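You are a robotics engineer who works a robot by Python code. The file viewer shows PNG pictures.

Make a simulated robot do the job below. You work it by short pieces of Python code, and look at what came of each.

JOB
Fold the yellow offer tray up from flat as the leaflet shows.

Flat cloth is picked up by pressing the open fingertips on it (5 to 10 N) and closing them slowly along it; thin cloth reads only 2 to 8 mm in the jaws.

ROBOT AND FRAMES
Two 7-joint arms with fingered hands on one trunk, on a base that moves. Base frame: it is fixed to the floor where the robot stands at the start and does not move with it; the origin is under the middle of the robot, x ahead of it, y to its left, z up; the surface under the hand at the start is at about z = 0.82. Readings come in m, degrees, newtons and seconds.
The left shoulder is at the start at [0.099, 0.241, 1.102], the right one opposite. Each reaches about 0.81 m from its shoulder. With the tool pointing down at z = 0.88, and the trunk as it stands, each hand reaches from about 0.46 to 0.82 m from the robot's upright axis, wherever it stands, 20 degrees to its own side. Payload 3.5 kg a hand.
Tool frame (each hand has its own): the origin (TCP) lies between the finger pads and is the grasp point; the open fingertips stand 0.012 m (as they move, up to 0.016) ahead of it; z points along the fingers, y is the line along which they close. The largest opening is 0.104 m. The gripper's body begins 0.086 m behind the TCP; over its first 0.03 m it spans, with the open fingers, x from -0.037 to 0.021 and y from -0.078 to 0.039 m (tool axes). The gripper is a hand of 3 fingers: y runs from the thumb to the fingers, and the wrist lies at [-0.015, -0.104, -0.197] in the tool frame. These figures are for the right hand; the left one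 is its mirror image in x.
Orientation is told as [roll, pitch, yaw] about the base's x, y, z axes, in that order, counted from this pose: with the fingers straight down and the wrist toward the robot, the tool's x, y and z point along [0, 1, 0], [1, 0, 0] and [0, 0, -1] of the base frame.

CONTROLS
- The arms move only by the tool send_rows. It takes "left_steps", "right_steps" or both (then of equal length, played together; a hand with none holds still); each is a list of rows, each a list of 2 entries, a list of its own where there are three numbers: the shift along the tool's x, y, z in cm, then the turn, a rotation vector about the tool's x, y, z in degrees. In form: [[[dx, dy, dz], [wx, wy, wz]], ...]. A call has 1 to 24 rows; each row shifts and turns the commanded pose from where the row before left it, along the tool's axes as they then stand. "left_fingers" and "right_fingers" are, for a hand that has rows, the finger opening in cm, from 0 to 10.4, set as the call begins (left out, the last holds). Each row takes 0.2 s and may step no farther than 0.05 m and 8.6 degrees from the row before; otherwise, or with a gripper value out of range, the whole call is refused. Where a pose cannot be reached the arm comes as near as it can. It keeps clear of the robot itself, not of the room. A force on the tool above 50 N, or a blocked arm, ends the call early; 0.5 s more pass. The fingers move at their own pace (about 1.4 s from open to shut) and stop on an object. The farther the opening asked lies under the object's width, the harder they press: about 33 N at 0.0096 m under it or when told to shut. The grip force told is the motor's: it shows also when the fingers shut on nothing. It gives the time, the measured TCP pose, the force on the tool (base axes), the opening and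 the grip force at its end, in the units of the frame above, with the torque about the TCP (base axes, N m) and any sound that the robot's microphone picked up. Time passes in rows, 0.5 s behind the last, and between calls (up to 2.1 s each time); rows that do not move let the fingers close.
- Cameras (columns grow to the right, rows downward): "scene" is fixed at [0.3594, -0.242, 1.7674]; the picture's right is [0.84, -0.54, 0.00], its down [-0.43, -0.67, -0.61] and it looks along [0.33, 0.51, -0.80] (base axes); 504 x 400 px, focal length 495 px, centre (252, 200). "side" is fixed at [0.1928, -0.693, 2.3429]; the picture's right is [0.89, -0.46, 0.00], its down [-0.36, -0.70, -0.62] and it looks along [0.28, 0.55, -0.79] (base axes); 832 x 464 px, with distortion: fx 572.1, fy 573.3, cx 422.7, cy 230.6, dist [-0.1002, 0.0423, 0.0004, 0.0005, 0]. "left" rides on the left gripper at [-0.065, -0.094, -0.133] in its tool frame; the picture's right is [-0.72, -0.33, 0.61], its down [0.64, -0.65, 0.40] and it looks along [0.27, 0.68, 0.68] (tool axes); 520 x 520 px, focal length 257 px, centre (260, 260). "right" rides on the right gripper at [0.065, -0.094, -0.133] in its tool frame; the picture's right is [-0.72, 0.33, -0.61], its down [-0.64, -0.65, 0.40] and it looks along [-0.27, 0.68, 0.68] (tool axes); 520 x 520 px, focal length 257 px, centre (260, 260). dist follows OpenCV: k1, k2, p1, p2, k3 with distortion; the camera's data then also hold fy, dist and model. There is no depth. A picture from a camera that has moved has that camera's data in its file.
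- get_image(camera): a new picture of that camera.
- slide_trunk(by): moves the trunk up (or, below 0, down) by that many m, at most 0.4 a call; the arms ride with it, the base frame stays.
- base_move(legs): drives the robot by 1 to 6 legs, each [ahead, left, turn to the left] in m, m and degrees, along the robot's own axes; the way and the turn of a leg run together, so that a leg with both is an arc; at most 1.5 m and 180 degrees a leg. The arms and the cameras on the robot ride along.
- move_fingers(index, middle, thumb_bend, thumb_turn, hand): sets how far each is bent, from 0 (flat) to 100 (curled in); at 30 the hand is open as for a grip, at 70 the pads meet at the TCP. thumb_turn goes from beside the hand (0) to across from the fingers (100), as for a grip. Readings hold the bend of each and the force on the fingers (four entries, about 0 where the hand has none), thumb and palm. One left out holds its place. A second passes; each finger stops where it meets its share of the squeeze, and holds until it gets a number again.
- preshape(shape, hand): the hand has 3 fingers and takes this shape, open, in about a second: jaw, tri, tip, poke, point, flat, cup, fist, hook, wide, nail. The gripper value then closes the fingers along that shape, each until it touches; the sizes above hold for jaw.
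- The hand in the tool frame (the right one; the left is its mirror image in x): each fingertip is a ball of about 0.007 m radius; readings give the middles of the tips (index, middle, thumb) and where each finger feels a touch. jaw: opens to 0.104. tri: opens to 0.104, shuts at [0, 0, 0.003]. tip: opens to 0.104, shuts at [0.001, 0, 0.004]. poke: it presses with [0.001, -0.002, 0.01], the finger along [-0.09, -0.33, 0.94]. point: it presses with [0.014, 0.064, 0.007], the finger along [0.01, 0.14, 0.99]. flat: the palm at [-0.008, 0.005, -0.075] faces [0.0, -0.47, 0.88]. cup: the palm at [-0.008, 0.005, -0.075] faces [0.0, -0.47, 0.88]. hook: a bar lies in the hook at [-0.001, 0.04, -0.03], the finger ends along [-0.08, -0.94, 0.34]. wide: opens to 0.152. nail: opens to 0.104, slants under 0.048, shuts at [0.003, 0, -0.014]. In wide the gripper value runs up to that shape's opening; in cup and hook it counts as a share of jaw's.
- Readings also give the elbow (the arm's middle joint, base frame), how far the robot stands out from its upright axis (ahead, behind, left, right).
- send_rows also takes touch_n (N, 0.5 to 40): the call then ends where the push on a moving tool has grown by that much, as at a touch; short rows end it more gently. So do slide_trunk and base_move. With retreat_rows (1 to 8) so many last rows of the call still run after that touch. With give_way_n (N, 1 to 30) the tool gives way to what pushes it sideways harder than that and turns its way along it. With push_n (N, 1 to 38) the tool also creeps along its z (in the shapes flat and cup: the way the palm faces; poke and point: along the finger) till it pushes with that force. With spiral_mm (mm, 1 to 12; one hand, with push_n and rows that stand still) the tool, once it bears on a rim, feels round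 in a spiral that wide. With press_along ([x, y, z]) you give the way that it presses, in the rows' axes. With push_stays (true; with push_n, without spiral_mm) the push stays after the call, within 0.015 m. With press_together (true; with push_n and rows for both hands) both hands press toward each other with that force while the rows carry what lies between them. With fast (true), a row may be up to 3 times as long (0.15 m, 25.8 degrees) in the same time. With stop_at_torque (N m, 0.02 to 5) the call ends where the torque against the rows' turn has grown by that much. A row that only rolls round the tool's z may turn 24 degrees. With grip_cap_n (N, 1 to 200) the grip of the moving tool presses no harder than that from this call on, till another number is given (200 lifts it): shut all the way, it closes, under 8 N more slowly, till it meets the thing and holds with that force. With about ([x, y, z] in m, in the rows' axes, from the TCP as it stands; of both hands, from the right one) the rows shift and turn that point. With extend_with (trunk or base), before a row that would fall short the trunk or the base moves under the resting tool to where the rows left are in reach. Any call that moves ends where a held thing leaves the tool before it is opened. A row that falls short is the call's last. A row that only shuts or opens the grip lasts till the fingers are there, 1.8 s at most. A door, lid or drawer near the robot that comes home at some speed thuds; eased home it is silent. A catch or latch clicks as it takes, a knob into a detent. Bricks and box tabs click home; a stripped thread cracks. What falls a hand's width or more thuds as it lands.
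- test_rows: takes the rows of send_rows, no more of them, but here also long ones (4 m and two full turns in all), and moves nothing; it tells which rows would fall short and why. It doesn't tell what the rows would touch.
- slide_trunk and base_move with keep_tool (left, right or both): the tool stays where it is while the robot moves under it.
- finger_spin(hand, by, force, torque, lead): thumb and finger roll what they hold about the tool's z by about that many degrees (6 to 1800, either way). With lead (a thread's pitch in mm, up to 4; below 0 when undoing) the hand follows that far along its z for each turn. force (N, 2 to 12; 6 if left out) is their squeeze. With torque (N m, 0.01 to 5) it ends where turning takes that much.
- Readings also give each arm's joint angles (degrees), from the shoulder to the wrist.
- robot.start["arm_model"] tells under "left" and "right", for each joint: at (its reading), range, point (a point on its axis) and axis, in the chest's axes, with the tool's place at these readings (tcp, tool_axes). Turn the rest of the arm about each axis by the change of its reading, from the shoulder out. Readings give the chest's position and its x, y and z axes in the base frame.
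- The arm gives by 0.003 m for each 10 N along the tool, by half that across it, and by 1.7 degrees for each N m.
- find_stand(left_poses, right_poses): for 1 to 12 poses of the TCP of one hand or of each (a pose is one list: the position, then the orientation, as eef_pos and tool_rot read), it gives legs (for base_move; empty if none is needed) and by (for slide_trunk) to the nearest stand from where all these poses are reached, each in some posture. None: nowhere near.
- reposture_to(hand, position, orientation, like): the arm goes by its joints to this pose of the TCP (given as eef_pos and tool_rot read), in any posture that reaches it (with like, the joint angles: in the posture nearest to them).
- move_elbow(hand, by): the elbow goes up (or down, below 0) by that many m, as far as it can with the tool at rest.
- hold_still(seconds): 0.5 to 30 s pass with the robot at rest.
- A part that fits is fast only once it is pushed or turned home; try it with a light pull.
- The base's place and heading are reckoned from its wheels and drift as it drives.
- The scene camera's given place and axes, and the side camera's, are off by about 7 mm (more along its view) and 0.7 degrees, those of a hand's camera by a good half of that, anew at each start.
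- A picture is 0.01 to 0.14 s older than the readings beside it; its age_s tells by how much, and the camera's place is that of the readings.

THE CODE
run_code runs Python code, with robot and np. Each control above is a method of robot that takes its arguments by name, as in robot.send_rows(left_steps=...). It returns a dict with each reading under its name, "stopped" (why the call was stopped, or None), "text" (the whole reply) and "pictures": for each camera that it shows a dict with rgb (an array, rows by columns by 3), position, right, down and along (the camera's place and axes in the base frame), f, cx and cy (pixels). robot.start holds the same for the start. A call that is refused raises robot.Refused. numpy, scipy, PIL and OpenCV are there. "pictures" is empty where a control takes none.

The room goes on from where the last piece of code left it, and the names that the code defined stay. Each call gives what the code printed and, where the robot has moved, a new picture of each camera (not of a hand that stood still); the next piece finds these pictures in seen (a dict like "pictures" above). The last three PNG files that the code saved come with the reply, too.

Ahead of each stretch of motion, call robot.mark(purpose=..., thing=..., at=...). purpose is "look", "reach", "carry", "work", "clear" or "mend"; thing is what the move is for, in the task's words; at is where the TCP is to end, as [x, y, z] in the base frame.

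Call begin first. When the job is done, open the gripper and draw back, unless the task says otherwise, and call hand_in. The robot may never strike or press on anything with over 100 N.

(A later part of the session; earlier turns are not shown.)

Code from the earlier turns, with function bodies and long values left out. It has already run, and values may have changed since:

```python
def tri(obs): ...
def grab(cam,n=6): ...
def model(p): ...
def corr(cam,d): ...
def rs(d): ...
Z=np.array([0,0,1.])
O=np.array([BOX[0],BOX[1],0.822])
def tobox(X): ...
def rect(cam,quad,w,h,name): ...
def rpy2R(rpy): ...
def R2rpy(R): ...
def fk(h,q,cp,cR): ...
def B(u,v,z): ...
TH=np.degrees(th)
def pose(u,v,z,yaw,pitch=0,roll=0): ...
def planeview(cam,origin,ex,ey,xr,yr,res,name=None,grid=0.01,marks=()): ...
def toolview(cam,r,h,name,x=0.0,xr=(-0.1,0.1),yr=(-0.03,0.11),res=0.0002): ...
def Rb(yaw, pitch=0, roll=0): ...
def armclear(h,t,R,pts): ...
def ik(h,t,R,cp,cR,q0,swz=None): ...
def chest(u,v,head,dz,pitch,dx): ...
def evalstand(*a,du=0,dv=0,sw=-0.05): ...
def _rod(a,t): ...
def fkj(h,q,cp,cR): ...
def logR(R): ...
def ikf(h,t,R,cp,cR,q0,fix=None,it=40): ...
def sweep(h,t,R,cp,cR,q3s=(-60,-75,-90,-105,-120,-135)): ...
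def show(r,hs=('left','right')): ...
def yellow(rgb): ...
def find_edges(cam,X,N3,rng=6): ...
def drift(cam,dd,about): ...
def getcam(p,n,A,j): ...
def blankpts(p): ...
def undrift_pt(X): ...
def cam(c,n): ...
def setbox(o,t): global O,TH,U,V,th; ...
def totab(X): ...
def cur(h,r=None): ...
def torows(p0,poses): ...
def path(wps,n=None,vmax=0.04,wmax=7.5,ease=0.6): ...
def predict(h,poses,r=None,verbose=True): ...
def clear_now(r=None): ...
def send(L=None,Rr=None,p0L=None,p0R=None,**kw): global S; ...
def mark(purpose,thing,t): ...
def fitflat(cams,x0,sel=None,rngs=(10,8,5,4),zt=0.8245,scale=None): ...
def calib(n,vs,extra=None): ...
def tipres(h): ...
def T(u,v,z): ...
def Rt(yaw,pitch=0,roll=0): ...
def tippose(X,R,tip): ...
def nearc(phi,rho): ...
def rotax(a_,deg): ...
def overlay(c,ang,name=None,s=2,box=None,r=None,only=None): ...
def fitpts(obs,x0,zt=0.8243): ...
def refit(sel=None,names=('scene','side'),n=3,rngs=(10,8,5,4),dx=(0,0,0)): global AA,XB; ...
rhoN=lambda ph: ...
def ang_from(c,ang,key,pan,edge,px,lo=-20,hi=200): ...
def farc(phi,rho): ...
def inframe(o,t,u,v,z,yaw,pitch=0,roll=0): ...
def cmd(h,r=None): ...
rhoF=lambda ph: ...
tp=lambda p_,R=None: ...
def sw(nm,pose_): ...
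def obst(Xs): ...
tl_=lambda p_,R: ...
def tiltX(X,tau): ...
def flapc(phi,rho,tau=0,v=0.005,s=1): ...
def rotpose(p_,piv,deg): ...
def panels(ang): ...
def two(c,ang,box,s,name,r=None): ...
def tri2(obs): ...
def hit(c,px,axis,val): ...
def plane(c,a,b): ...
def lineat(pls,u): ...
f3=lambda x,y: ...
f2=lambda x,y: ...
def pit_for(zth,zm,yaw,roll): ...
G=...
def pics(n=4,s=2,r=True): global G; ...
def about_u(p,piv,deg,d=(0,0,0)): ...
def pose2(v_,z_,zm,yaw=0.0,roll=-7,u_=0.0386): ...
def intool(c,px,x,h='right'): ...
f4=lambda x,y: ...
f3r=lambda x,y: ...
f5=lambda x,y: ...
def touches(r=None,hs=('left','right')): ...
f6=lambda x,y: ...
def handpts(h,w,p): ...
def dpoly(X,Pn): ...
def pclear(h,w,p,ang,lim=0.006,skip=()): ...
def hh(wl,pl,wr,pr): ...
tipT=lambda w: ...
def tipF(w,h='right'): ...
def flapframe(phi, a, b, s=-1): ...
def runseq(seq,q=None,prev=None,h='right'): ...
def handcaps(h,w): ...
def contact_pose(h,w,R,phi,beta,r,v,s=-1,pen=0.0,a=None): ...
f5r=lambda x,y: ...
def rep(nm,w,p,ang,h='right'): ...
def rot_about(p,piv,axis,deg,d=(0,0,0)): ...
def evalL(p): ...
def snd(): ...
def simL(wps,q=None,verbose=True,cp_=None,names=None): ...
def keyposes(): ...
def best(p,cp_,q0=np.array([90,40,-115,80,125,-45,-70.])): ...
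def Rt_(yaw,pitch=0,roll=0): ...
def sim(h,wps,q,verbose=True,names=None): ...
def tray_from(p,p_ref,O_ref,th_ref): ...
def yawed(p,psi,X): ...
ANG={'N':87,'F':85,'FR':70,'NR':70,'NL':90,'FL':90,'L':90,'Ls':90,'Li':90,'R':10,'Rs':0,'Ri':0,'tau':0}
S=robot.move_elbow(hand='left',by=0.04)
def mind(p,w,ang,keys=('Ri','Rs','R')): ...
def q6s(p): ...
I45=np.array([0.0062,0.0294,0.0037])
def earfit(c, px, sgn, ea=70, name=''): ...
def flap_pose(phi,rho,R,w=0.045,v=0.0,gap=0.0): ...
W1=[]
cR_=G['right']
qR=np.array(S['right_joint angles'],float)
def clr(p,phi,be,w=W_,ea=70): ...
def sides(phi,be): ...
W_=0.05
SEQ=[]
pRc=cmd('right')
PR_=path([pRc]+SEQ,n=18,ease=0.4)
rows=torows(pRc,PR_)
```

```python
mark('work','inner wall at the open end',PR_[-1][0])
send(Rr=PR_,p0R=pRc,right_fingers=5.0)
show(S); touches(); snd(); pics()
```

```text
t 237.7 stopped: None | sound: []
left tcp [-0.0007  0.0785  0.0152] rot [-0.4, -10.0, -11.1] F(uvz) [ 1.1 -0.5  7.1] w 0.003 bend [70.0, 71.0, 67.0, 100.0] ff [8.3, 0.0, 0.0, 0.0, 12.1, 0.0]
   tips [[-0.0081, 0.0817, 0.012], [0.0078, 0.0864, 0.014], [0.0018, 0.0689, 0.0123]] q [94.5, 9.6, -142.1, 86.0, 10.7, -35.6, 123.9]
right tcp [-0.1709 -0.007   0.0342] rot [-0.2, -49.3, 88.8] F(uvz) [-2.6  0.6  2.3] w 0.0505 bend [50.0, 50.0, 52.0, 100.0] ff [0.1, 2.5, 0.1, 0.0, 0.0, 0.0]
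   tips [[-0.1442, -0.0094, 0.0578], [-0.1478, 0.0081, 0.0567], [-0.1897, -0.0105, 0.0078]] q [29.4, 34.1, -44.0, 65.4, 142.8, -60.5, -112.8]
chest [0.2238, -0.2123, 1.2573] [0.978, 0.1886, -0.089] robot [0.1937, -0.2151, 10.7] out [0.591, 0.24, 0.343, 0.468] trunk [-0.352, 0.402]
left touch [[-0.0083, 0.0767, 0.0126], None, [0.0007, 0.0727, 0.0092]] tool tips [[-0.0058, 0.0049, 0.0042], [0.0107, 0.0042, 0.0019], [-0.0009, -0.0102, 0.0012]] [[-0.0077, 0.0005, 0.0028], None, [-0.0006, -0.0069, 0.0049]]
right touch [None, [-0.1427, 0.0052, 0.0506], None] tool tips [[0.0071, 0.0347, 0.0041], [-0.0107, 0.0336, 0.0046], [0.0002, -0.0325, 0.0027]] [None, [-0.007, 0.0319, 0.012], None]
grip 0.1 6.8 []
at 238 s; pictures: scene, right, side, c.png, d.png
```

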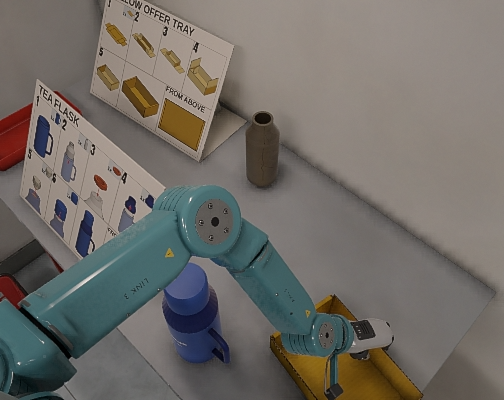

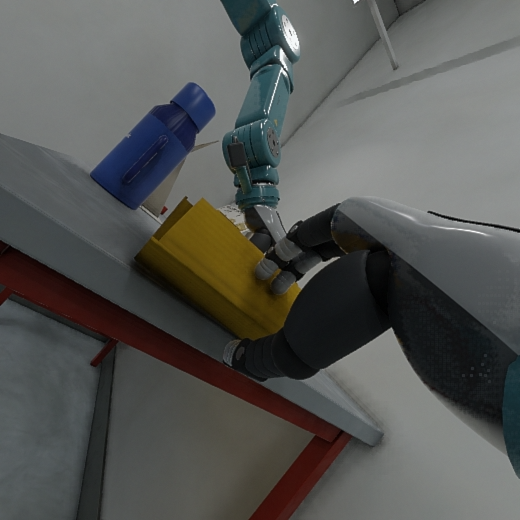

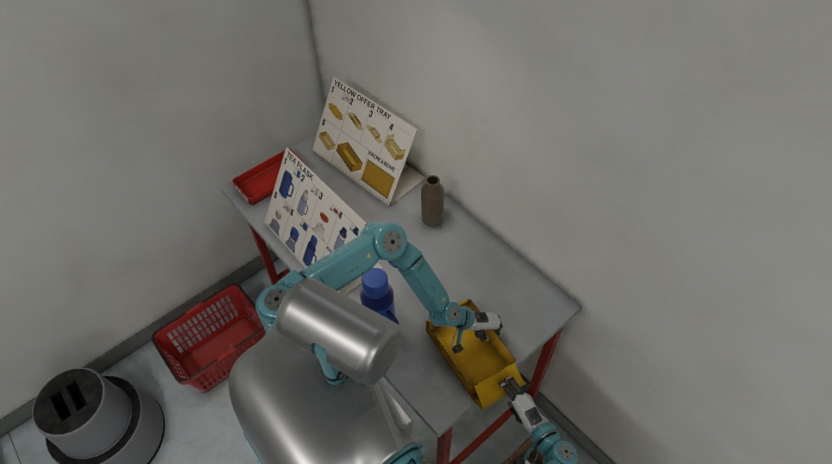

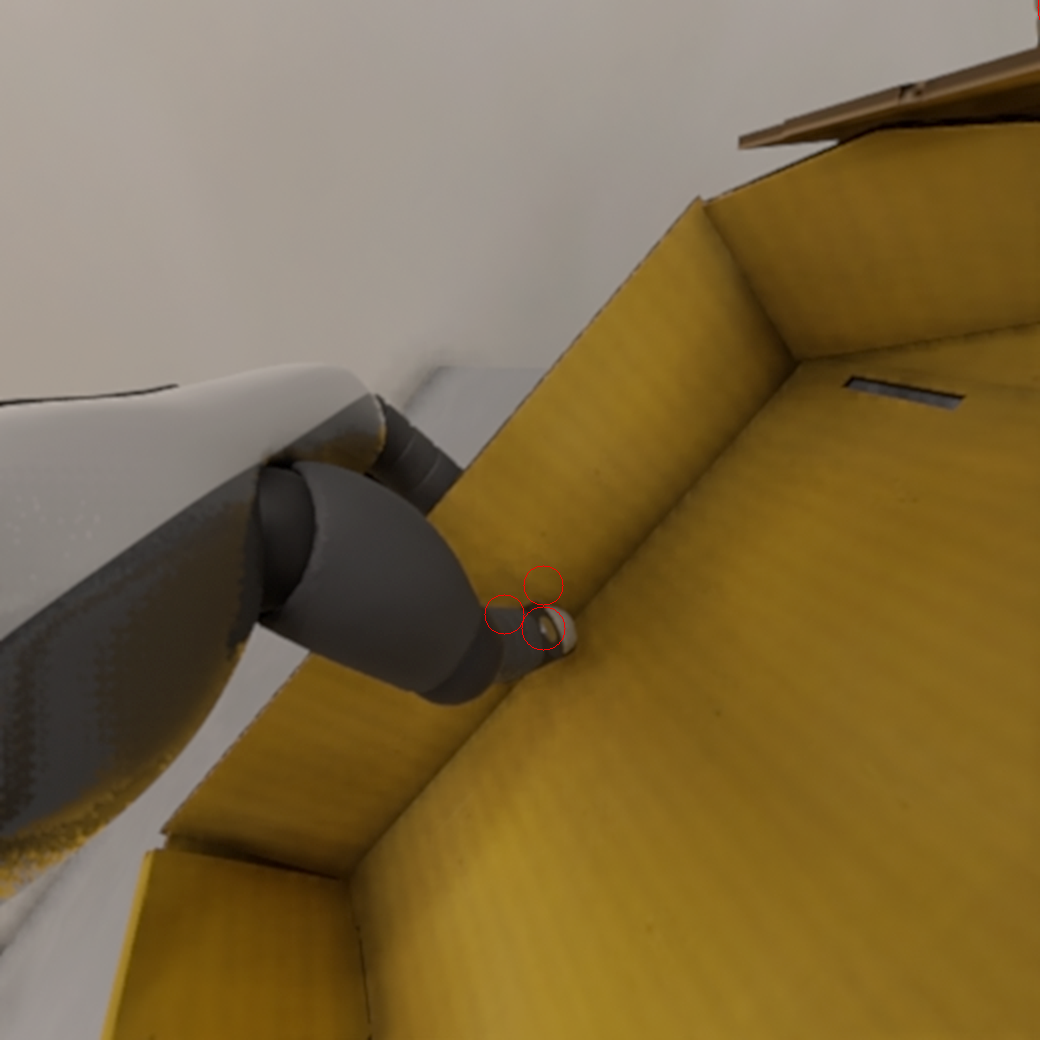

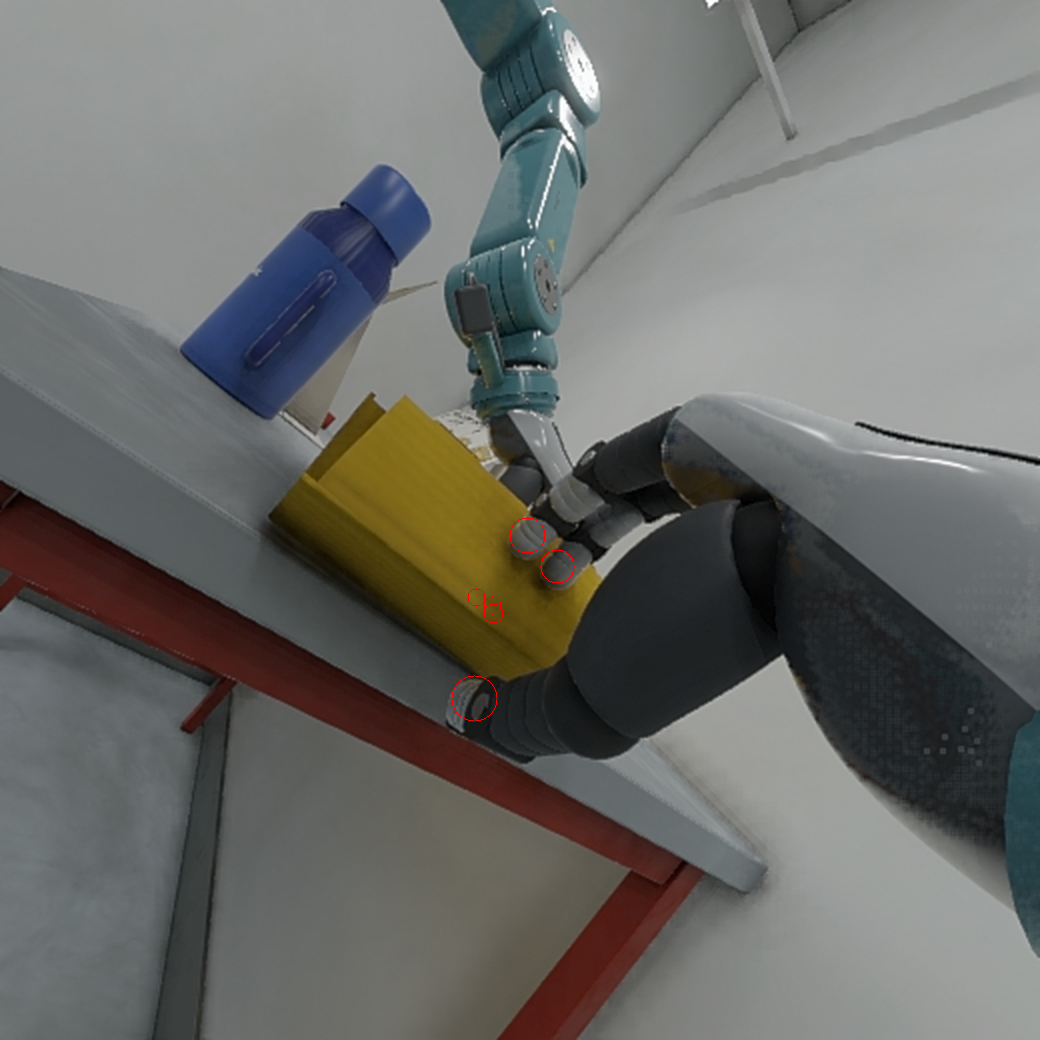

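```python
cL_,cR_=G['left'],G['right']
O_b,th_b=O.copy(),np.radians(TH)
obs=[(cL_,(-0.1125,0.053),f2(848,382)),(cL_,(-0.1125,0.0235),f2(962,402)),(cL_,(0.1105,0.0705),f2(350,877)),(cR_,(-0.1195,-0.0735),f2(270,517))]
XB=fitpts(obs,[O[0],O[1],np.radians(TH)],zt=0.8235)
print(tobox([XB[0],XB[1],0.822]),np.degrees(XB[2])-TH)
setbox([XB[0],XB[1],0.822],XB[2]); show(S); touches()
print('inner tip far',np.round(hit(cL_,f2(740,143),1,0.069),4),'ear corner',[np.round(hit(cL_,f2(879,130),2,z),4).tolist() for z in (0.060,0.062)])
for nm,px,v_ in [('inner tip near',(405,396),-0.069),('outer end near',(305,475),-0.0735),('spine near',(319,481),-0.069)]:
    print(nm,[np.round(hit(cR_,f2(*px),0,u_),4).tolist() for u_ in ((-0.125,-0.13) if 'tip' in nm else (-0.172,-0.177))])
ANG.update(R=22,Rs=63,Ri=63,FR=72,NR=72)
overlay(G['left'],ANG,'c.png',4,box=(320,0,520,230),r=S)
overlay(G['right'],ANG,'d.png',5,box=(120,180,320,380),r=S)
```

```text
res [-1.  -1.5 -1.8 -1.7  0.7  0.5 -0.8 -6.3] [-0.1255 -0.1071  0.    ] 3.5831685065265506
[0.007  0.0011 0.    ] -5.412058722983822
t 237.7 stopped: None | sound: []
left tcp [-0.0004  0.0777  0.0152] rot [-0.4, -10.0, -11.1] F(uvz) [ 1.  -0.6  7.1] w 0.003 bend [70.0, 71.0, 67.0, 100.0] ff [8.3, 0.0, 0.0, 0.0, 12.1, 0.0]
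   tips [[-0.0074, 0.0816, 0.012], [0.0088, 0.0848, 0.014], [0.0013, 0.068, 0.0123]] q [94.5, 9.6, -142.1, 86.0, 10.7, -35.6, 123.9]
right tcp [-0.1778  0.0087  0.0342] rot [-0.2, -49.3, 88.8] F(uvz) [-2.6  0.8  2.3] w 0.0505 bend [50.0, 50.0, 52.0, 100.0] ff [0.1, 2.5, 0.1, 0.0, 0.0, 0.0]
   tips [[-0.1515, 0.0038, 0.0578], [-0.1534, 0.0215, 0.0567], [-0.1969, 0.0069, 0.0078]] q [29.4, 34.1, -44.0, 65.4, 142.8, -60.5, -112.8]
chest [0.2238, -0.2123, 1.2573] [0.978, 0.1886, -0.089] robot [0.1937, -0.2151, 10.7] out [0.591, 0.24, 0.343, 0.468] trunk [-0.352, 0.402]
left touch [[-0.0081, 0.0767, 0.0126], None, [0.0005, 0.0718, 0.0092]] tool tips [[-0.0058, 0.0049, 0.0042], [0.0107, 0.0042, 0.0019], [-0.0009, -0.0102, 0.0012]] [[-0.0077, 0.0005, 0.0028], None, [-0.0006, -0.0069, 0.0049]]
right touch [None, [-0.1486, 0.0182, 0.0506], None] tool tips [[0.0071, 0.0347, 0.0041], [-0.0107, 0.0336, 0.0046], [0.0002, -0.0325, 0.0027]] [None, [-0.007, 0.0319, 0.012], None]
inner tip far [-0.1255  0.069   0.0669] ear corner [[-0.1282, 0.0382, 0.06], [-0.125, 0.0354, 0.062]]
inner tip near [[-0.125, -0.063, 0.0679], [-0.13, -0.0631, 0.0674]]
outer end near [[-0.172, -0.0705, 0.0255], [-0.177, -0.0706, 0.0261]]
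spine near [[-0.172, -0.0665, 0.0267], [-0.177, -0.0667, 0.0272]]
at 238 s; pictures: c.png, d.png
```

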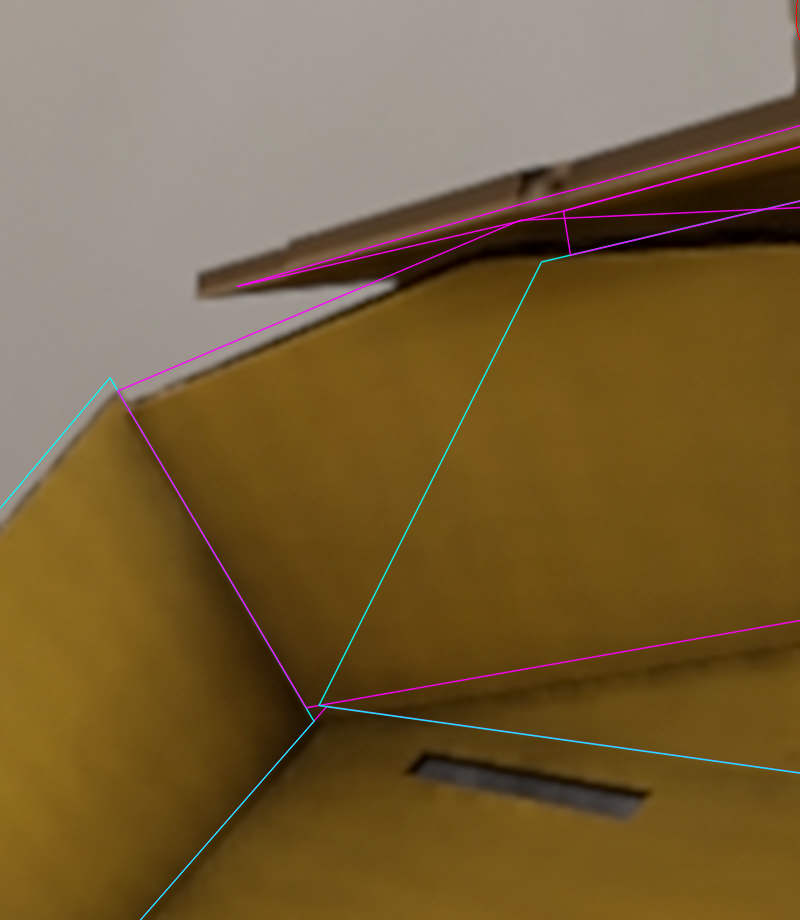

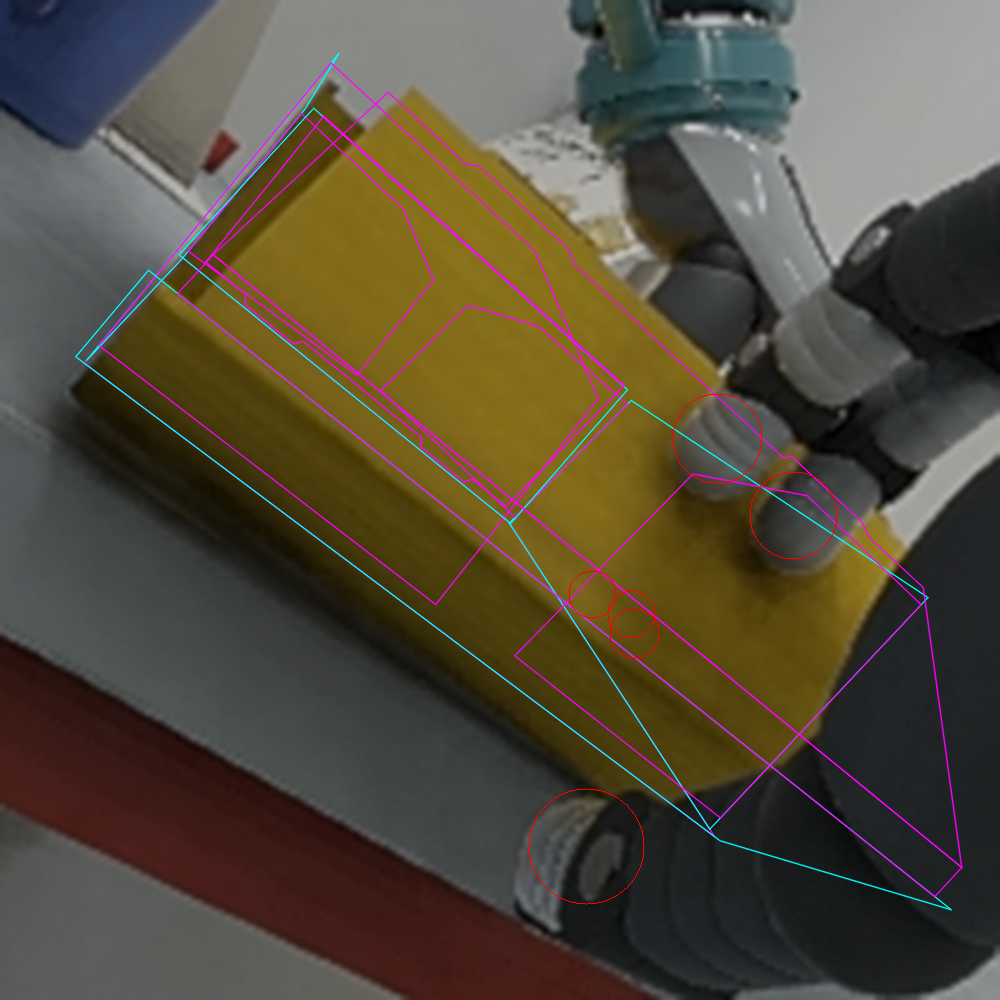

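```python
pLc=cur('left')
mark('work','tray (hold it down)',pLc[0]-0.003*Z)
send(L=[(pLc[0]-0.002*Z,pLc[1]),(pLc[0]-0.0042*Z,pLc[1])],p0L=pLc)
show(S,('left',)); clear_now(S)
F5=np.array([-0.002,0.034,0.0044]); T5=np.array([0.0002,-0.0325,0.0027])
pRc=cmd('right'); print(np.round(tobox(pRc[0]+pRc[1]@F5),4))
pA=tippose(B(-0.1385,0.010,0.0525),Rb(85,50),F5); print(np.round(tobox(pA[0]+pA[1]@T5),4))
PR_=path([pRc,pA],n=4)
mark('work','inner wall at the open end',pA[0])
send(Rr=PR_,p0R=pRc)
show(S); touches(); snd(); pics()
```

```text
t 238.6 stopped: None | sound: []
left tcp [-0.0012  0.0785  0.0135] rot [-0.4, -10.0, -11.1] F(uvz) [ 3.  -4.2 16.1] w 0.0034 bend [70.0, 71.0, 67.0, 100.0] ff [8.2, 0.0, 0.0, 0.0, 20.4, 0.0]
   tips [[-0.0083, 0.0824, 0.0103], [0.008, 0.0855, 0.0123], [0.0004, 0.0687, 0.0106]] q [93.4, 10.2, -140.7, 85.3, 11.0, -35.5, 122.0]
chest [0.222, -0.2118, 1.2581] [0.9781, 0.1888, -0.0875] robot [0.1936, -0.2151, 10.7] out [0.591, 0.24, 0.347, 0.466] trunk [-0.352, 0.402]
left clear {'flask': 0.043} elbow [ 0.0953 -0.2142  0.4034]
right clear {} elbow [-0.5599 -0.4139  0.206 ]
[-0.1522  0.0111  0.0555]
[-0.1822  0.004   0.0027]
t 239.9 stopped: None | sound: []
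left tcp [-0.0008  0.0783  0.0135] rot [-0.2, -10.1, -11.1] F(uvz) [ 4.  -3.4 16. ] w 0.0031 bend [70.0, 71.0, 67.0, 100.0] ff [9.0, 0.0, 0.0, 0.0, 21.6, 0.0]
   tips [[-0.0078, 0.0822, 0.0102], [0.0084, 0.0853, 0.0123], [0.0008, 0.0686, 0.0105]] q [93.4, 10.3, -140.7, 85.3, 10.9, -35.6, 122.0]
right tcp [-0.1659  0.0072  0.0357] rot [-0.4, -51.0, 89.0] F(uvz) [-8.3  1.   9.3] w 0.0506 bend [51.0, 51.0, 52.0, 100.0] ff [1.9, 10.2, 0.1, 0.0, 0.0, 0.0]
   tips [[-0.142, 0.0039, 0.0578], [-0.1438, 0.0206, 0.0597], [-0.1842, 0.0056, 0.0087]] q [29.2, 32.0, -43.2, 63.9, 143.1, -61.1, -114.1]
chest [0.2219, -0.2135, 1.2594] [0.9782, 0.1886, -0.0869] robot [0.1937, -0.2152, 10.7] out [0.591, 0.24, 0.347, 0.458] trunk [-0.352, 0.402]
left touch [[-0.0082, 0.0775, 0.01], None, [-0.0012, 0.0709, 0.0049]] tool tips [[-0.0058, 0.0049, 0.0042], [0.0107, 0.0042, 0.0019], [-0.0009, -0.0102, 0.0012]] [[-0.0073, 0.0005, 0.0037], None, [-0.0022, -0.0085, 0.0072]]
right touch [[-0.1357, -0.0004, 0.0545], [-0.1381, 0.0162, 0.0532], None] tool tips [[0.0053, 0.032, 0.0043], [-0.0115, 0.0332, 0.0029], [0.0002, -0.0325, 0.0027]] [[0.0101, 0.0332, 0.011], [-0.0066, 0.0315, 0.0111], None]
grip 0.0 7.1 []
at 240 s; pictures: scene, right, side, c.png, d.png
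```

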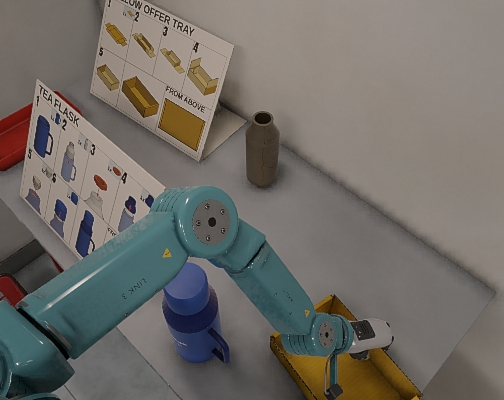

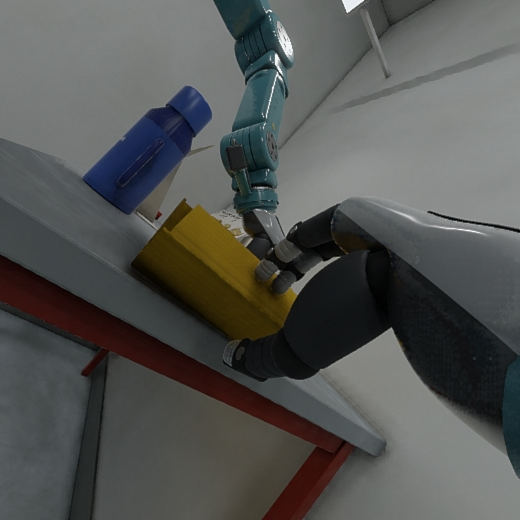

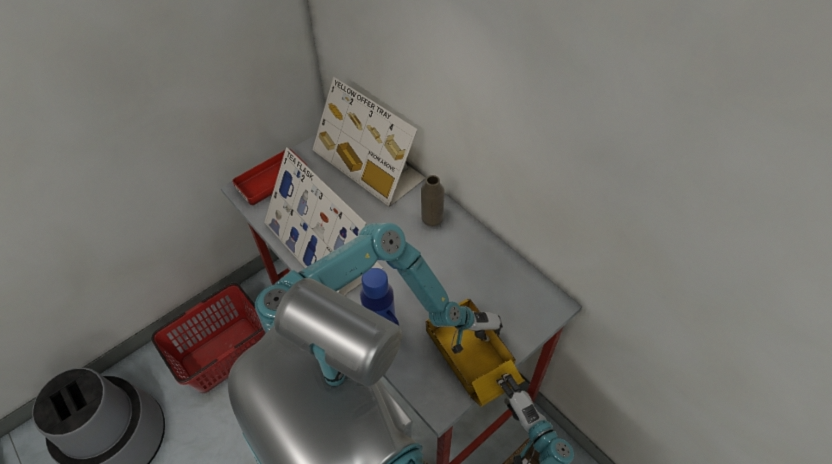

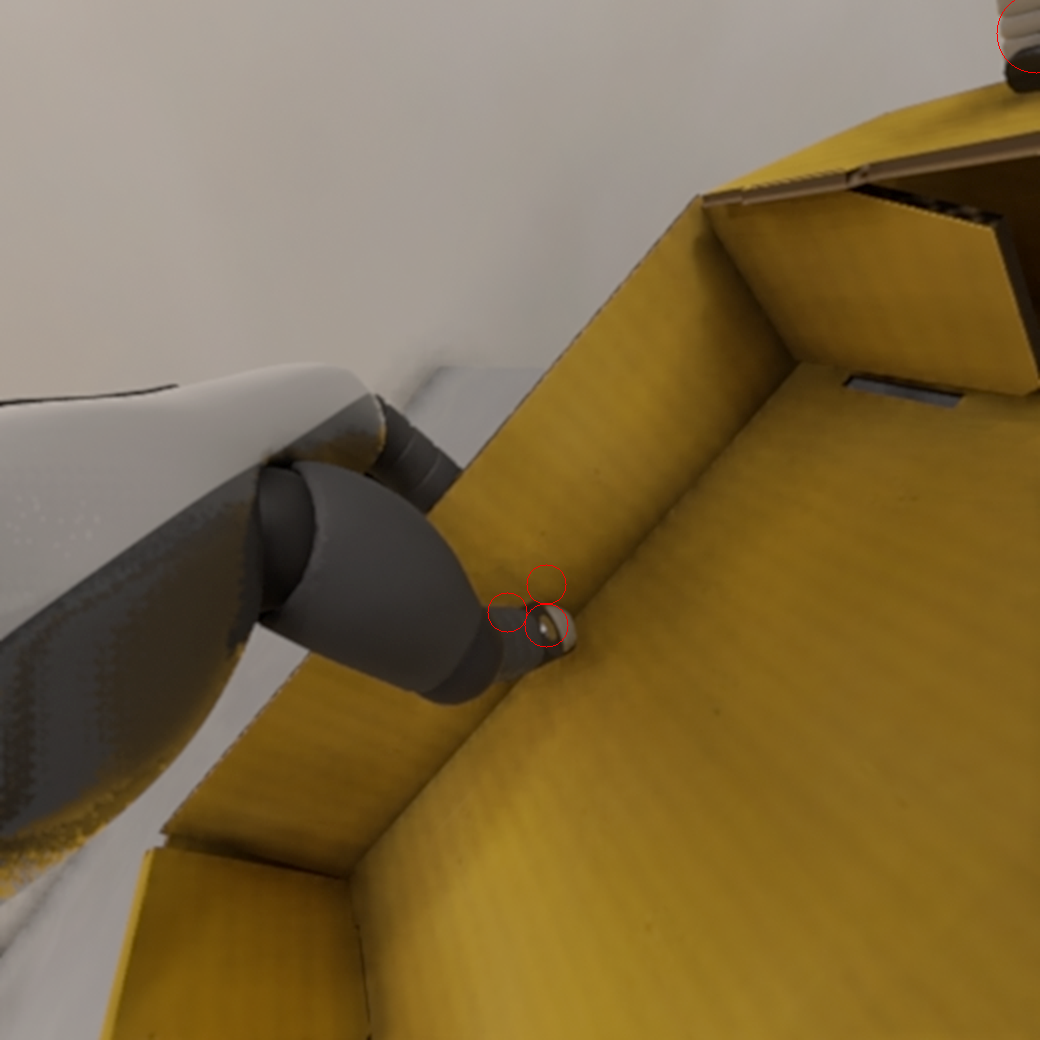

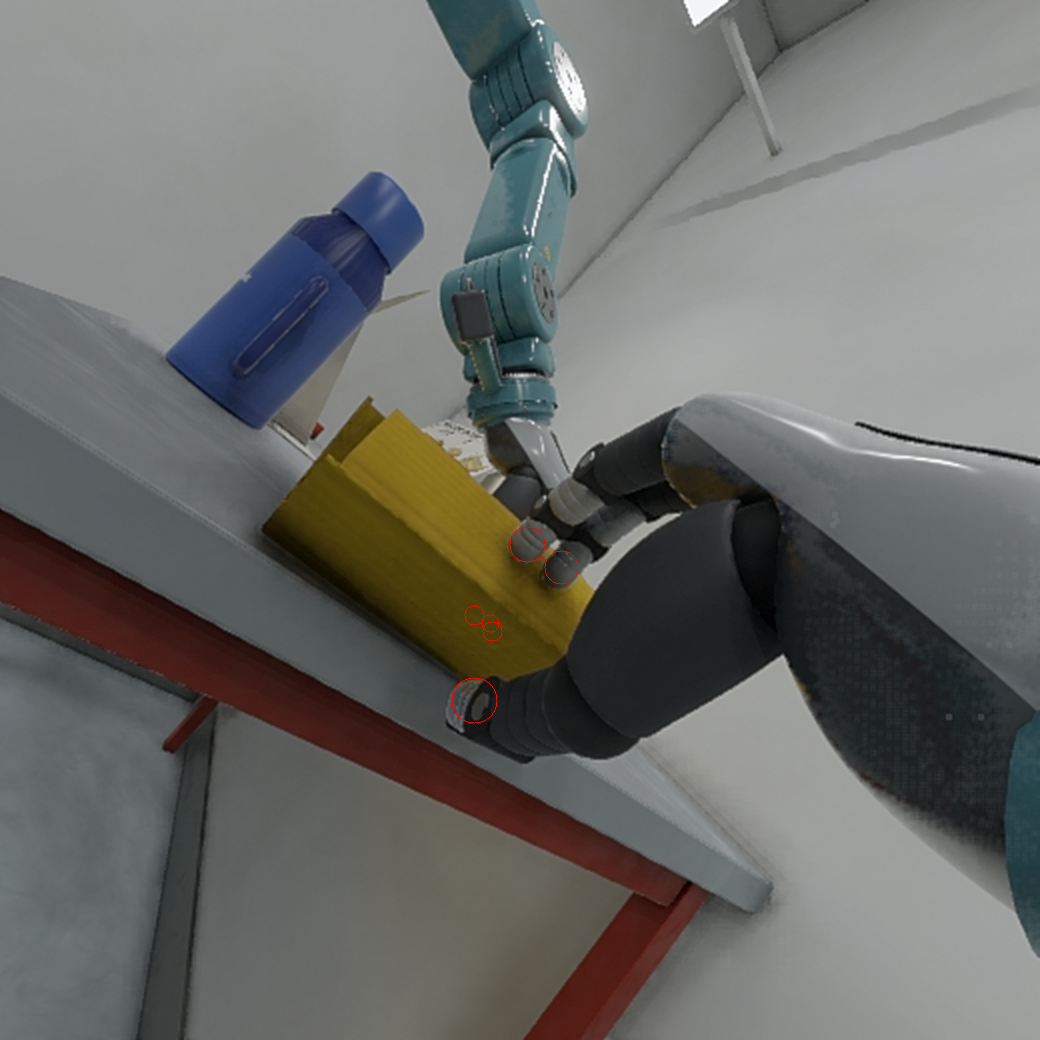

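```python
cL_,cR_=G['left'],G['right']
print('inner tip far',np.round(hit(cL_,f2(705,200),1,0.069),4),'ear tip top',[np.round(hit(cL_,f2(996,222),2,z),4).tolist() for z in (0.046,0.049)])
print('crease near',[np.round(hit(cR_,f2(263,530),0,u_),4).tolist() for u_ in (-0.1195,)])
for nm,px in [('outer end near',(327,456)),('spine near',(341,463))]:
    print(nm,[np.round(hit(cR_,f2(*px),0,u_),4).tolist() for u_ in (-0.165,-0.17,-0.175)])
print('inner tip near',np.round(hit(cR_,f2(398,409),0,-0.117),4),'N top',np.round(hit(cR_,f2(370,398),0,-0.1165),4))
ANG.update(R=36,Rs=65,Ri=65,FR=92,NR=92)
overlay(G['left'],ANG,'c.png',4,box=(320,0,520,230),r=S)
overlay(G['right'],ANG,'d.png',5,box=(120,180,320,380),r=S)
```

```text
inner tip far [-0.1116  0.069   0.0638] ear tip top [[-0.1166, 0.0119, 0.046], [-0.1131, 0.0095, 0.049]]
crease near [[-0.1195, -0.0698, -0.0012]]
outer end near [[-0.165, -0.0714, 0.0357], [-0.17, -0.0715, 0.0359], [-0.175, -0.0716, 0.036]]
spine near [[-0.165, -0.0673, 0.0367], [-0.17, -0.0675, 0.0368], [-0.175, -0.0677, 0.037]]
inner tip near [-0.117  -0.0635  0.065 ] N top [-0.1165 -0.0737  0.0609]
at 240 s; pictures: c.png, d.png
```

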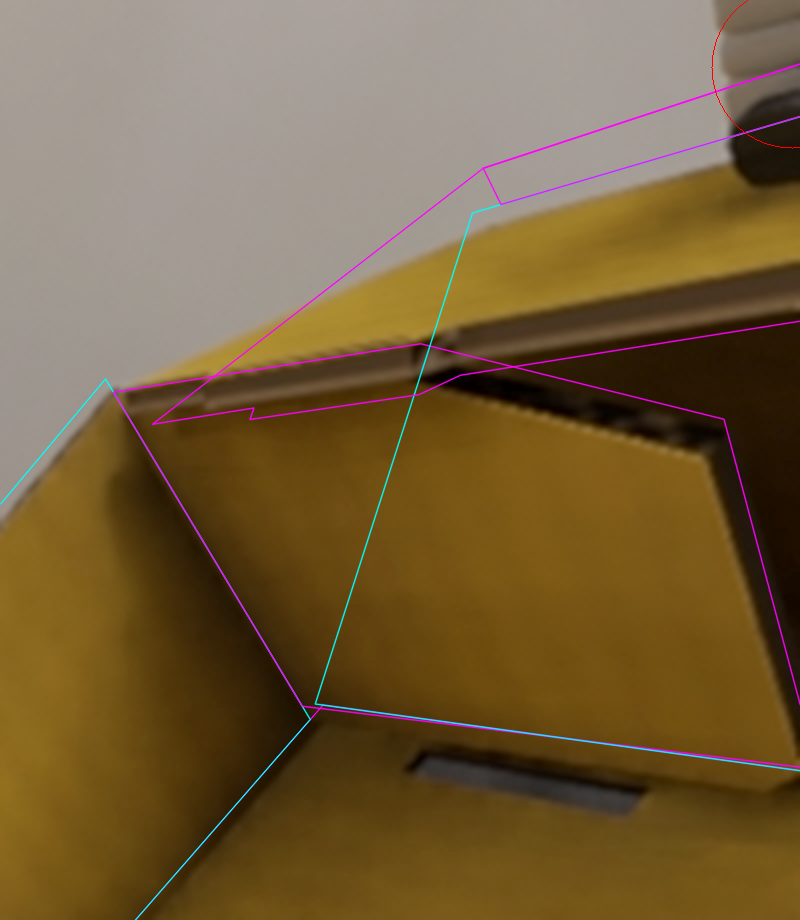

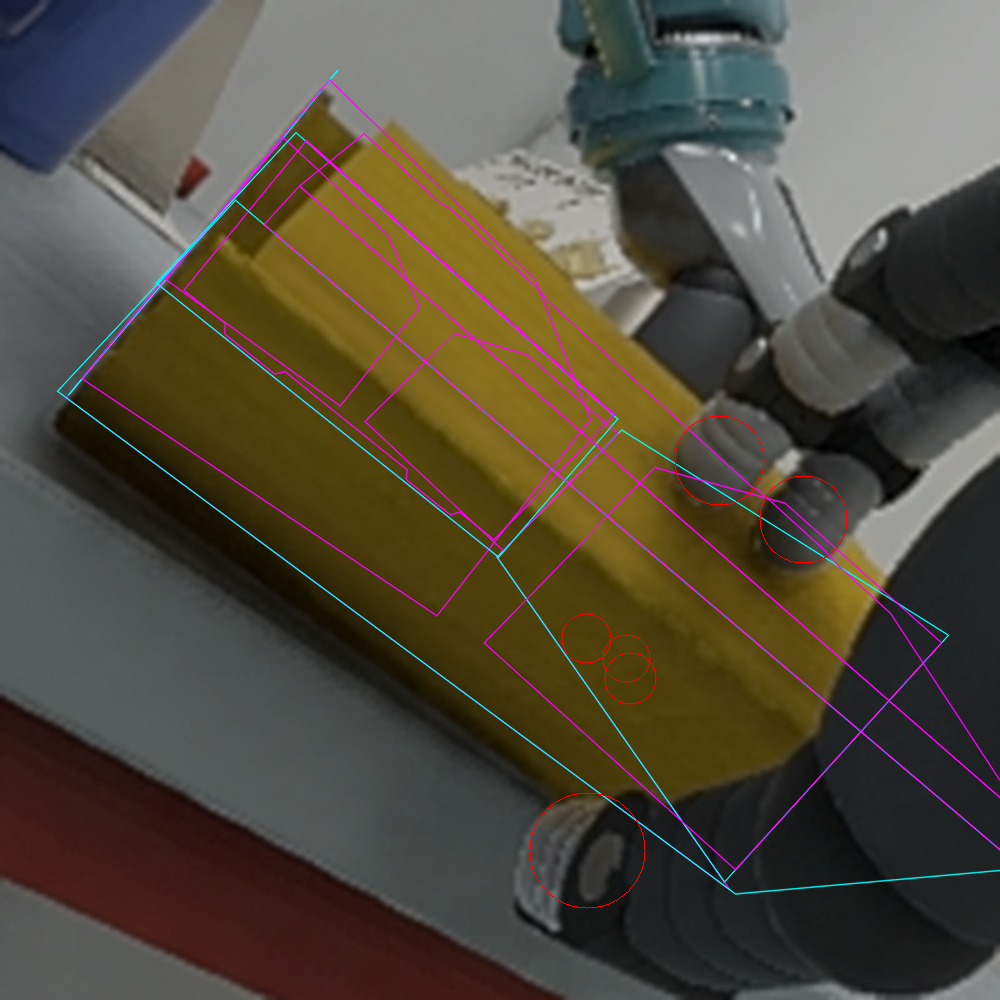

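```python
mark('work','outer wall at the open end',S['right_eef_pos'])
S=robot.move_fingers(thumb_bend=62,hand='right')
show(S,('right',)); touches(hs=('right',))
Fq=(np.array(S['right_fingertips'][0])+np.array(S['right_fingertips'][1]))/2; Fq=np.array([-0.0022,0.034,0.0044]); Tq=np.array(S['right_fingertips'][2]); sep=np.hypot(*(Fq-Tq)[1:]); print(sep)
def sandwich(phi,be,rho,psi,v=0.004,penF=0.001,penT=0.001):
    H,d,n=flapframe(phi,be/2,be/2); H=H[[0,2]]; d=d[[0,2]]; n=n[[0,2]]
    n=-n if n[1]<0 else n
    do=np.array([-np.cos(np.radians(phi)),np.sin(np.radians(phi))]); no=np.array([-do[1],do[0]])
    Tc=np.array([-0.1185,0.00125])+rho*do+(0.0092-penT)*no
    rs=np.arange(0.01,0.07,0.0002); Fs=H+rs[:,None]*d+(0.009-penF)*n
    k=np.argmin(abs(np.linalg.norm(Fs-Tc,axis=1)-sep)); Fc=Fs[k]
    pit=np.degrees(np.arctan2(*(Fc-Tc)[::-1]))+np.degrees(np.arctan2((Fq-Tq)[2],(Fq-Tq)[1]))
    p=tippose(B(Fc[0],v,Fc[1]),Rb(psi,pit),Fq)
    print(phi,be,'r %.3f pitch %.0f'%(rs[k],pit),'F',np.round(Fc,4),'T',np.round(tobox(p[0]+p[1]@Tq),4),'want',np.round(Tc,4))
    return p
SEQ=[sandwich(42,124,0.058,86,0.009,0.003),sandwich(52,118,0.057,87,0.007),sandwich(64,112,0.055,88,0.005),sandwich(78,106,0.052,89,0.003),sandwich(91,110,0.047,90,0.001),sandwich(91,134,0.035,90,0.0)]
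cp=np.array(S['chest position']); cR=np.array(S['chest axes']).T; qR=np.array(S['right_joint angles'],float)
pRc=cmd('right'); print(np.round(tobox(pRc[0]+pRc[1]@Fq),4))
_=sim('right',[pRc]+SEQ,qR)
print([hh(0.003,cur('left'),0.05,p) for p in SEQ])
print([pclear('left',0.003,cur('left'),dict(ANG,R=a,Rs=b/2,Ri=b/2),0.03) for a,b in [(78,106),(91,90)]])
```

```text
t 241.2 stopped: None | sound: []
right tcp [-0.1659  0.007   0.0359] rot [-0.6, -51.1, 89.0] F(uvz) [-8.3  0.5  9.8] w 0.0357 bend [51.0, 51.0, 63.0, 100.0] ff [3.1, 9.3, 0.0, 0.0, 0.1, 0.0]
   tips [[-0.142, 0.0037, 0.0581], [-0.1442, 0.02, 0.0585], [-0.1749, 0.0044, 0.02]] q [29.1, 32.0, -43.2, 63.9, 143.1, -61.2, -114.1]
chest [0.2219, -0.2135, 1.2594] [0.9782, 0.1887, -0.0869] robot [0.1937, -0.2151, 10.7] out [0.591, 0.24, 0.347, 0.458] trunk [-0.352, 0.402]
right touch [[-0.1359, 0.0013, 0.0544], [-0.1377, 0.0161, 0.0531], None] tool tips [[0.0053, 0.032, 0.0043], [-0.0112, 0.0318, 0.0035], [0.0019, -0.0181, 0.0028]] [[0.0082, 0.0329, 0.0112], [-0.0067, 0.0315, 0.0117], None]
0.0521245623482826
42 124 r 0.041 pitch 39 F [-0.1256  0.0655] T [-0.1667  0.002   0.034 ] want [-0.1671  0.034 ]
52 118 r 0.039 pitch 38 F [-0.1179  0.0718] T [-0.1598  0.0007  0.0411] want [-0.1601  0.0411]
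64 112 r 0.038 pitch 33 F [-0.1055  0.0744] T [-0.1497 -0.0006  0.0471] want [-0.15    0.0471]
78 106 r 0.036 pitch 28 F [-0.0906  0.0736] T [-0.1372 -0.0019  0.0504] want [-0.1373  0.0504]
91 110 r 0.036 pitch 18 F [-0.0758  0.0631] T [-0.1258 -0.0031  0.0484] want [-0.1259  0.0484]
91 134 r 0.044 pitch 7 F [-0.0743  0.0415] T [-0.1261 -0.0041  0.0364] want [-0.1261  0.0364]
[-0.1384  0.0113  0.0566]
1 [ 34.  38. -52.  78. 133. -47. -98.] min q6 47 (0.32, 'flask') err 0.0000 elbow [-0.582 -0.409  0.226] wrist [-0.481 -0.164  0.135]
2 [ 36.  39. -54.  80. 131. -46. -95.] min q6 46 (0.312, 'flask') err 0.0001 elbow [-0.583 -0.404  0.231] wrist [-0.473 -0.161  0.146]
3 [ 41.  40. -59.  83. 126. -43. -87.] min q6 43 (0.297, 'flask') err 0.0000 elbow [-0.586 -0.39   0.243] wrist [-0.454 -0.155  0.167]
4 [ 47.  39. -65.  86. 119. -40. -77.] min q6 40 (0.279, 'flask') err 0.0000 elbow [-0.584 -0.373  0.256] wrist [-0.431 -0.149  0.186]
5 [ 56.  37. -76.  88. 106. -38. -60.] min q6 38 (0.255, 'flask') err 0.0000 elbow [-0.575 -0.342  0.28 ] wrist [-0.394 -0.14   0.212]
6 [ 63.  34. -84.  88.  94. -40. -44.] min q6 38 (0.241, 'flask') err 0.0000 elbow [-0.56  -0.318  0.298] wrist [-0.362 -0.136  0.224]
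[(0.091, 'cam', 'idx_dist'), (0.081, 'cam', 'idx_dist'), (0.067, 'cam', 'idx_prox'), (0.05, 'cam', 'idx_prox'), (0.035, 'cam', 'idx_prox'), (0.037, 'cam', 'idx_prox')]
[[('floor', 'th_tip', -0.0024), ('F', 'th_tip', -0.0067), ('table', 'idx_tip', 0.0041), ('table', 'idx_dist', 0.0128), ('table', 'mid_tip', 0.004), ('table', 'mid_dist', 0.0124), ('table', 'th_tip', 0.0009), ('table', 'th_dist', 0.0046), ('table', 'th_mid', 0.0113)], [('floor', 'th_tip', -0.0024), ('F', 'th_tip', -0.0067), ('table', 'idx_tip', 0.0041), ('table', 'idx_dist', 0.0128), ('table', 'mid_tip', 0.004), ('table', 'mid_dist', 0.0124), ('table', 'th_tip', 0.0009), ('table', 'th_dist', 0.0046), ('table', 'th_mid', 0.0113)]]
at 241 s; pictures: scene, right, side
```

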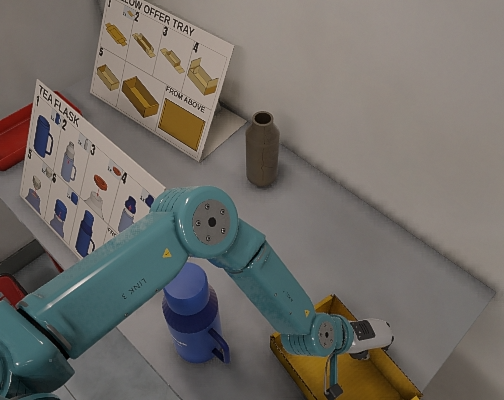

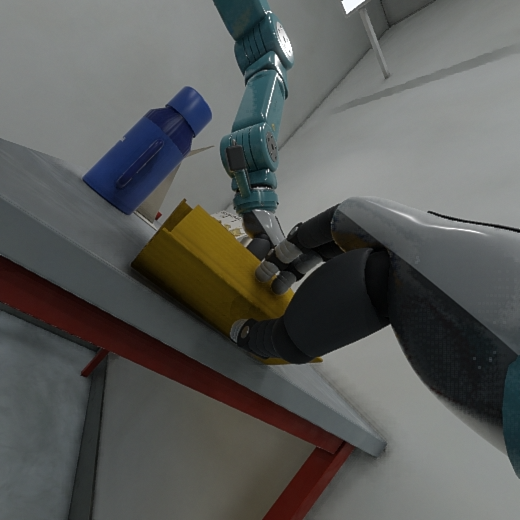

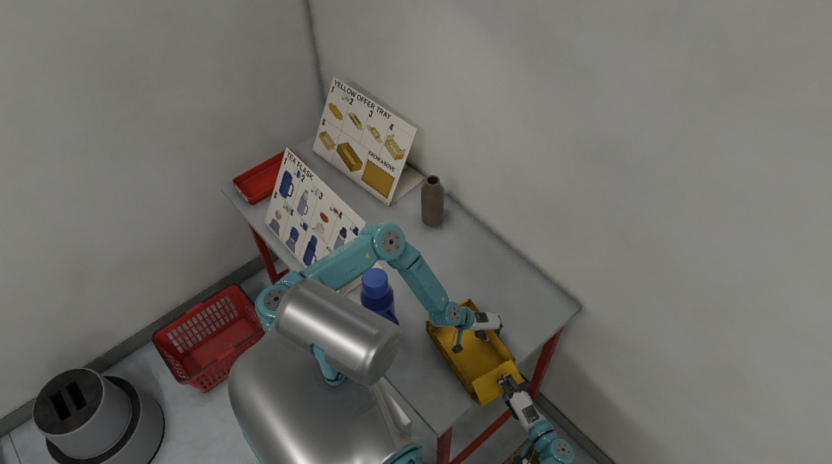

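```python
PR_=path([pA]+SEQ[:5],n=13,ease=0.4)
print([np.round(tobox(p[0]+p[1]@Fq)[[0,2]],3).tolist() for p in PR_])
print([np.round(tobox(p[0]+p[1]@Tq)[[0,2]],3).tolist() for p in PR_])
mark('work','end wall at the open end',PR_[-1][0])
send(Rr=PR_,p0R=pA)
show(S); touches(); snd(); pics()
```

```text
[[-0.137, 0.052], [-0.136, 0.054], [-0.133, 0.057], [-0.129, 0.061], [-0.123, 0.068], [-0.112, 0.074], [-0.104, 0.074], [-0.095, 0.074], [-0.088, 0.073], [-0.084, 0.071], [-0.08, 0.069], [-0.077, 0.066], [-0.076, 0.063]]
[[-0.173, 0.015], [-0.173, 0.018], [-0.171, 0.022], [-0.169, 0.028], [-0.164, 0.037], [-0.155, 0.044], [-0.149, 0.048], [-0.141, 0.05], [-0.135, 0.051], [-0.132, 0.051], [-0.129, 0.05], [-0.127, 0.05], [-0.126, 0.048]]
t 244.3 stopped: None | sound: []
left tcp [-0.0007  0.0784  0.0134] rot [-0.2, -10.1, -11.1] F(uvz) [ 2.3 -4.3 16.7] w 0.0029 bend [70.0, 71.0, 67.0, 100.0] ff [8.5, 0.0, 0.1, 0.0, 23.3, 0.1]
   tips [[-0.0077, 0.0823, 0.0101], [0.0085, 0.0854, 0.0122], [0.0011, 0.0701, 0.0099]] q [93.4, 10.3, -140.7, 85.4, 10.9, -35.7, 122.0]
right tcp [-0.1106 -0.0006  0.0592] rot [-0.5, -18.1, 93.8] F(uvz) [-1.   1.6  2.3] w 0.0341 bend [51.0, 50.0, 62.0, 100.0] ff [0.2, 1.6, 0.1, 0.0, 0.7, 0.1]
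   tips [[-0.0798, -0.0055, 0.0648], [-0.0781, 0.0103, 0.0657], [-0.1277, -0.0006, 0.0503]] q [54.6, 37.5, -73.2, 89.1, 103.5, -39.3, -58.5]
chest [0.2223, -0.2125, 1.2586] [0.9781, 0.1887, -0.0874] robot [0.1937, -0.2151, 10.7] out [0.591, 0.24, 0.348, 0.475] trunk [-0.352, 0.402]
left touch [[-0.0081, 0.0771, 0.0102], None, [-0.001, 0.0712, 0.0055]] tool tips [[-0.0058, 0.0049, 0.0042], [0.0107, 0.0042, 0.0019], [-0.0004, -0.009, 0.002]] [[-0.0075, 0.0001, 0.0033], None, [-0.0021, -0.0082, 0.0066]]
right touch [None, [-0.0764, 0.0075, 0.0581], [-0.1203, -0.0006, 0.0507]] tool tips [[0.0048, 0.031, 0.0042], [-0.011, 0.0329, 0.004], [0.0001, -0.019, 0.0031]] [None, [-0.0081, 0.0321, 0.0117], [0.0001, -0.0119, 0.0051]]
grip 1.7 7.1 []
at 244 s; pictures: scene, right, side, c.png, d.png
```

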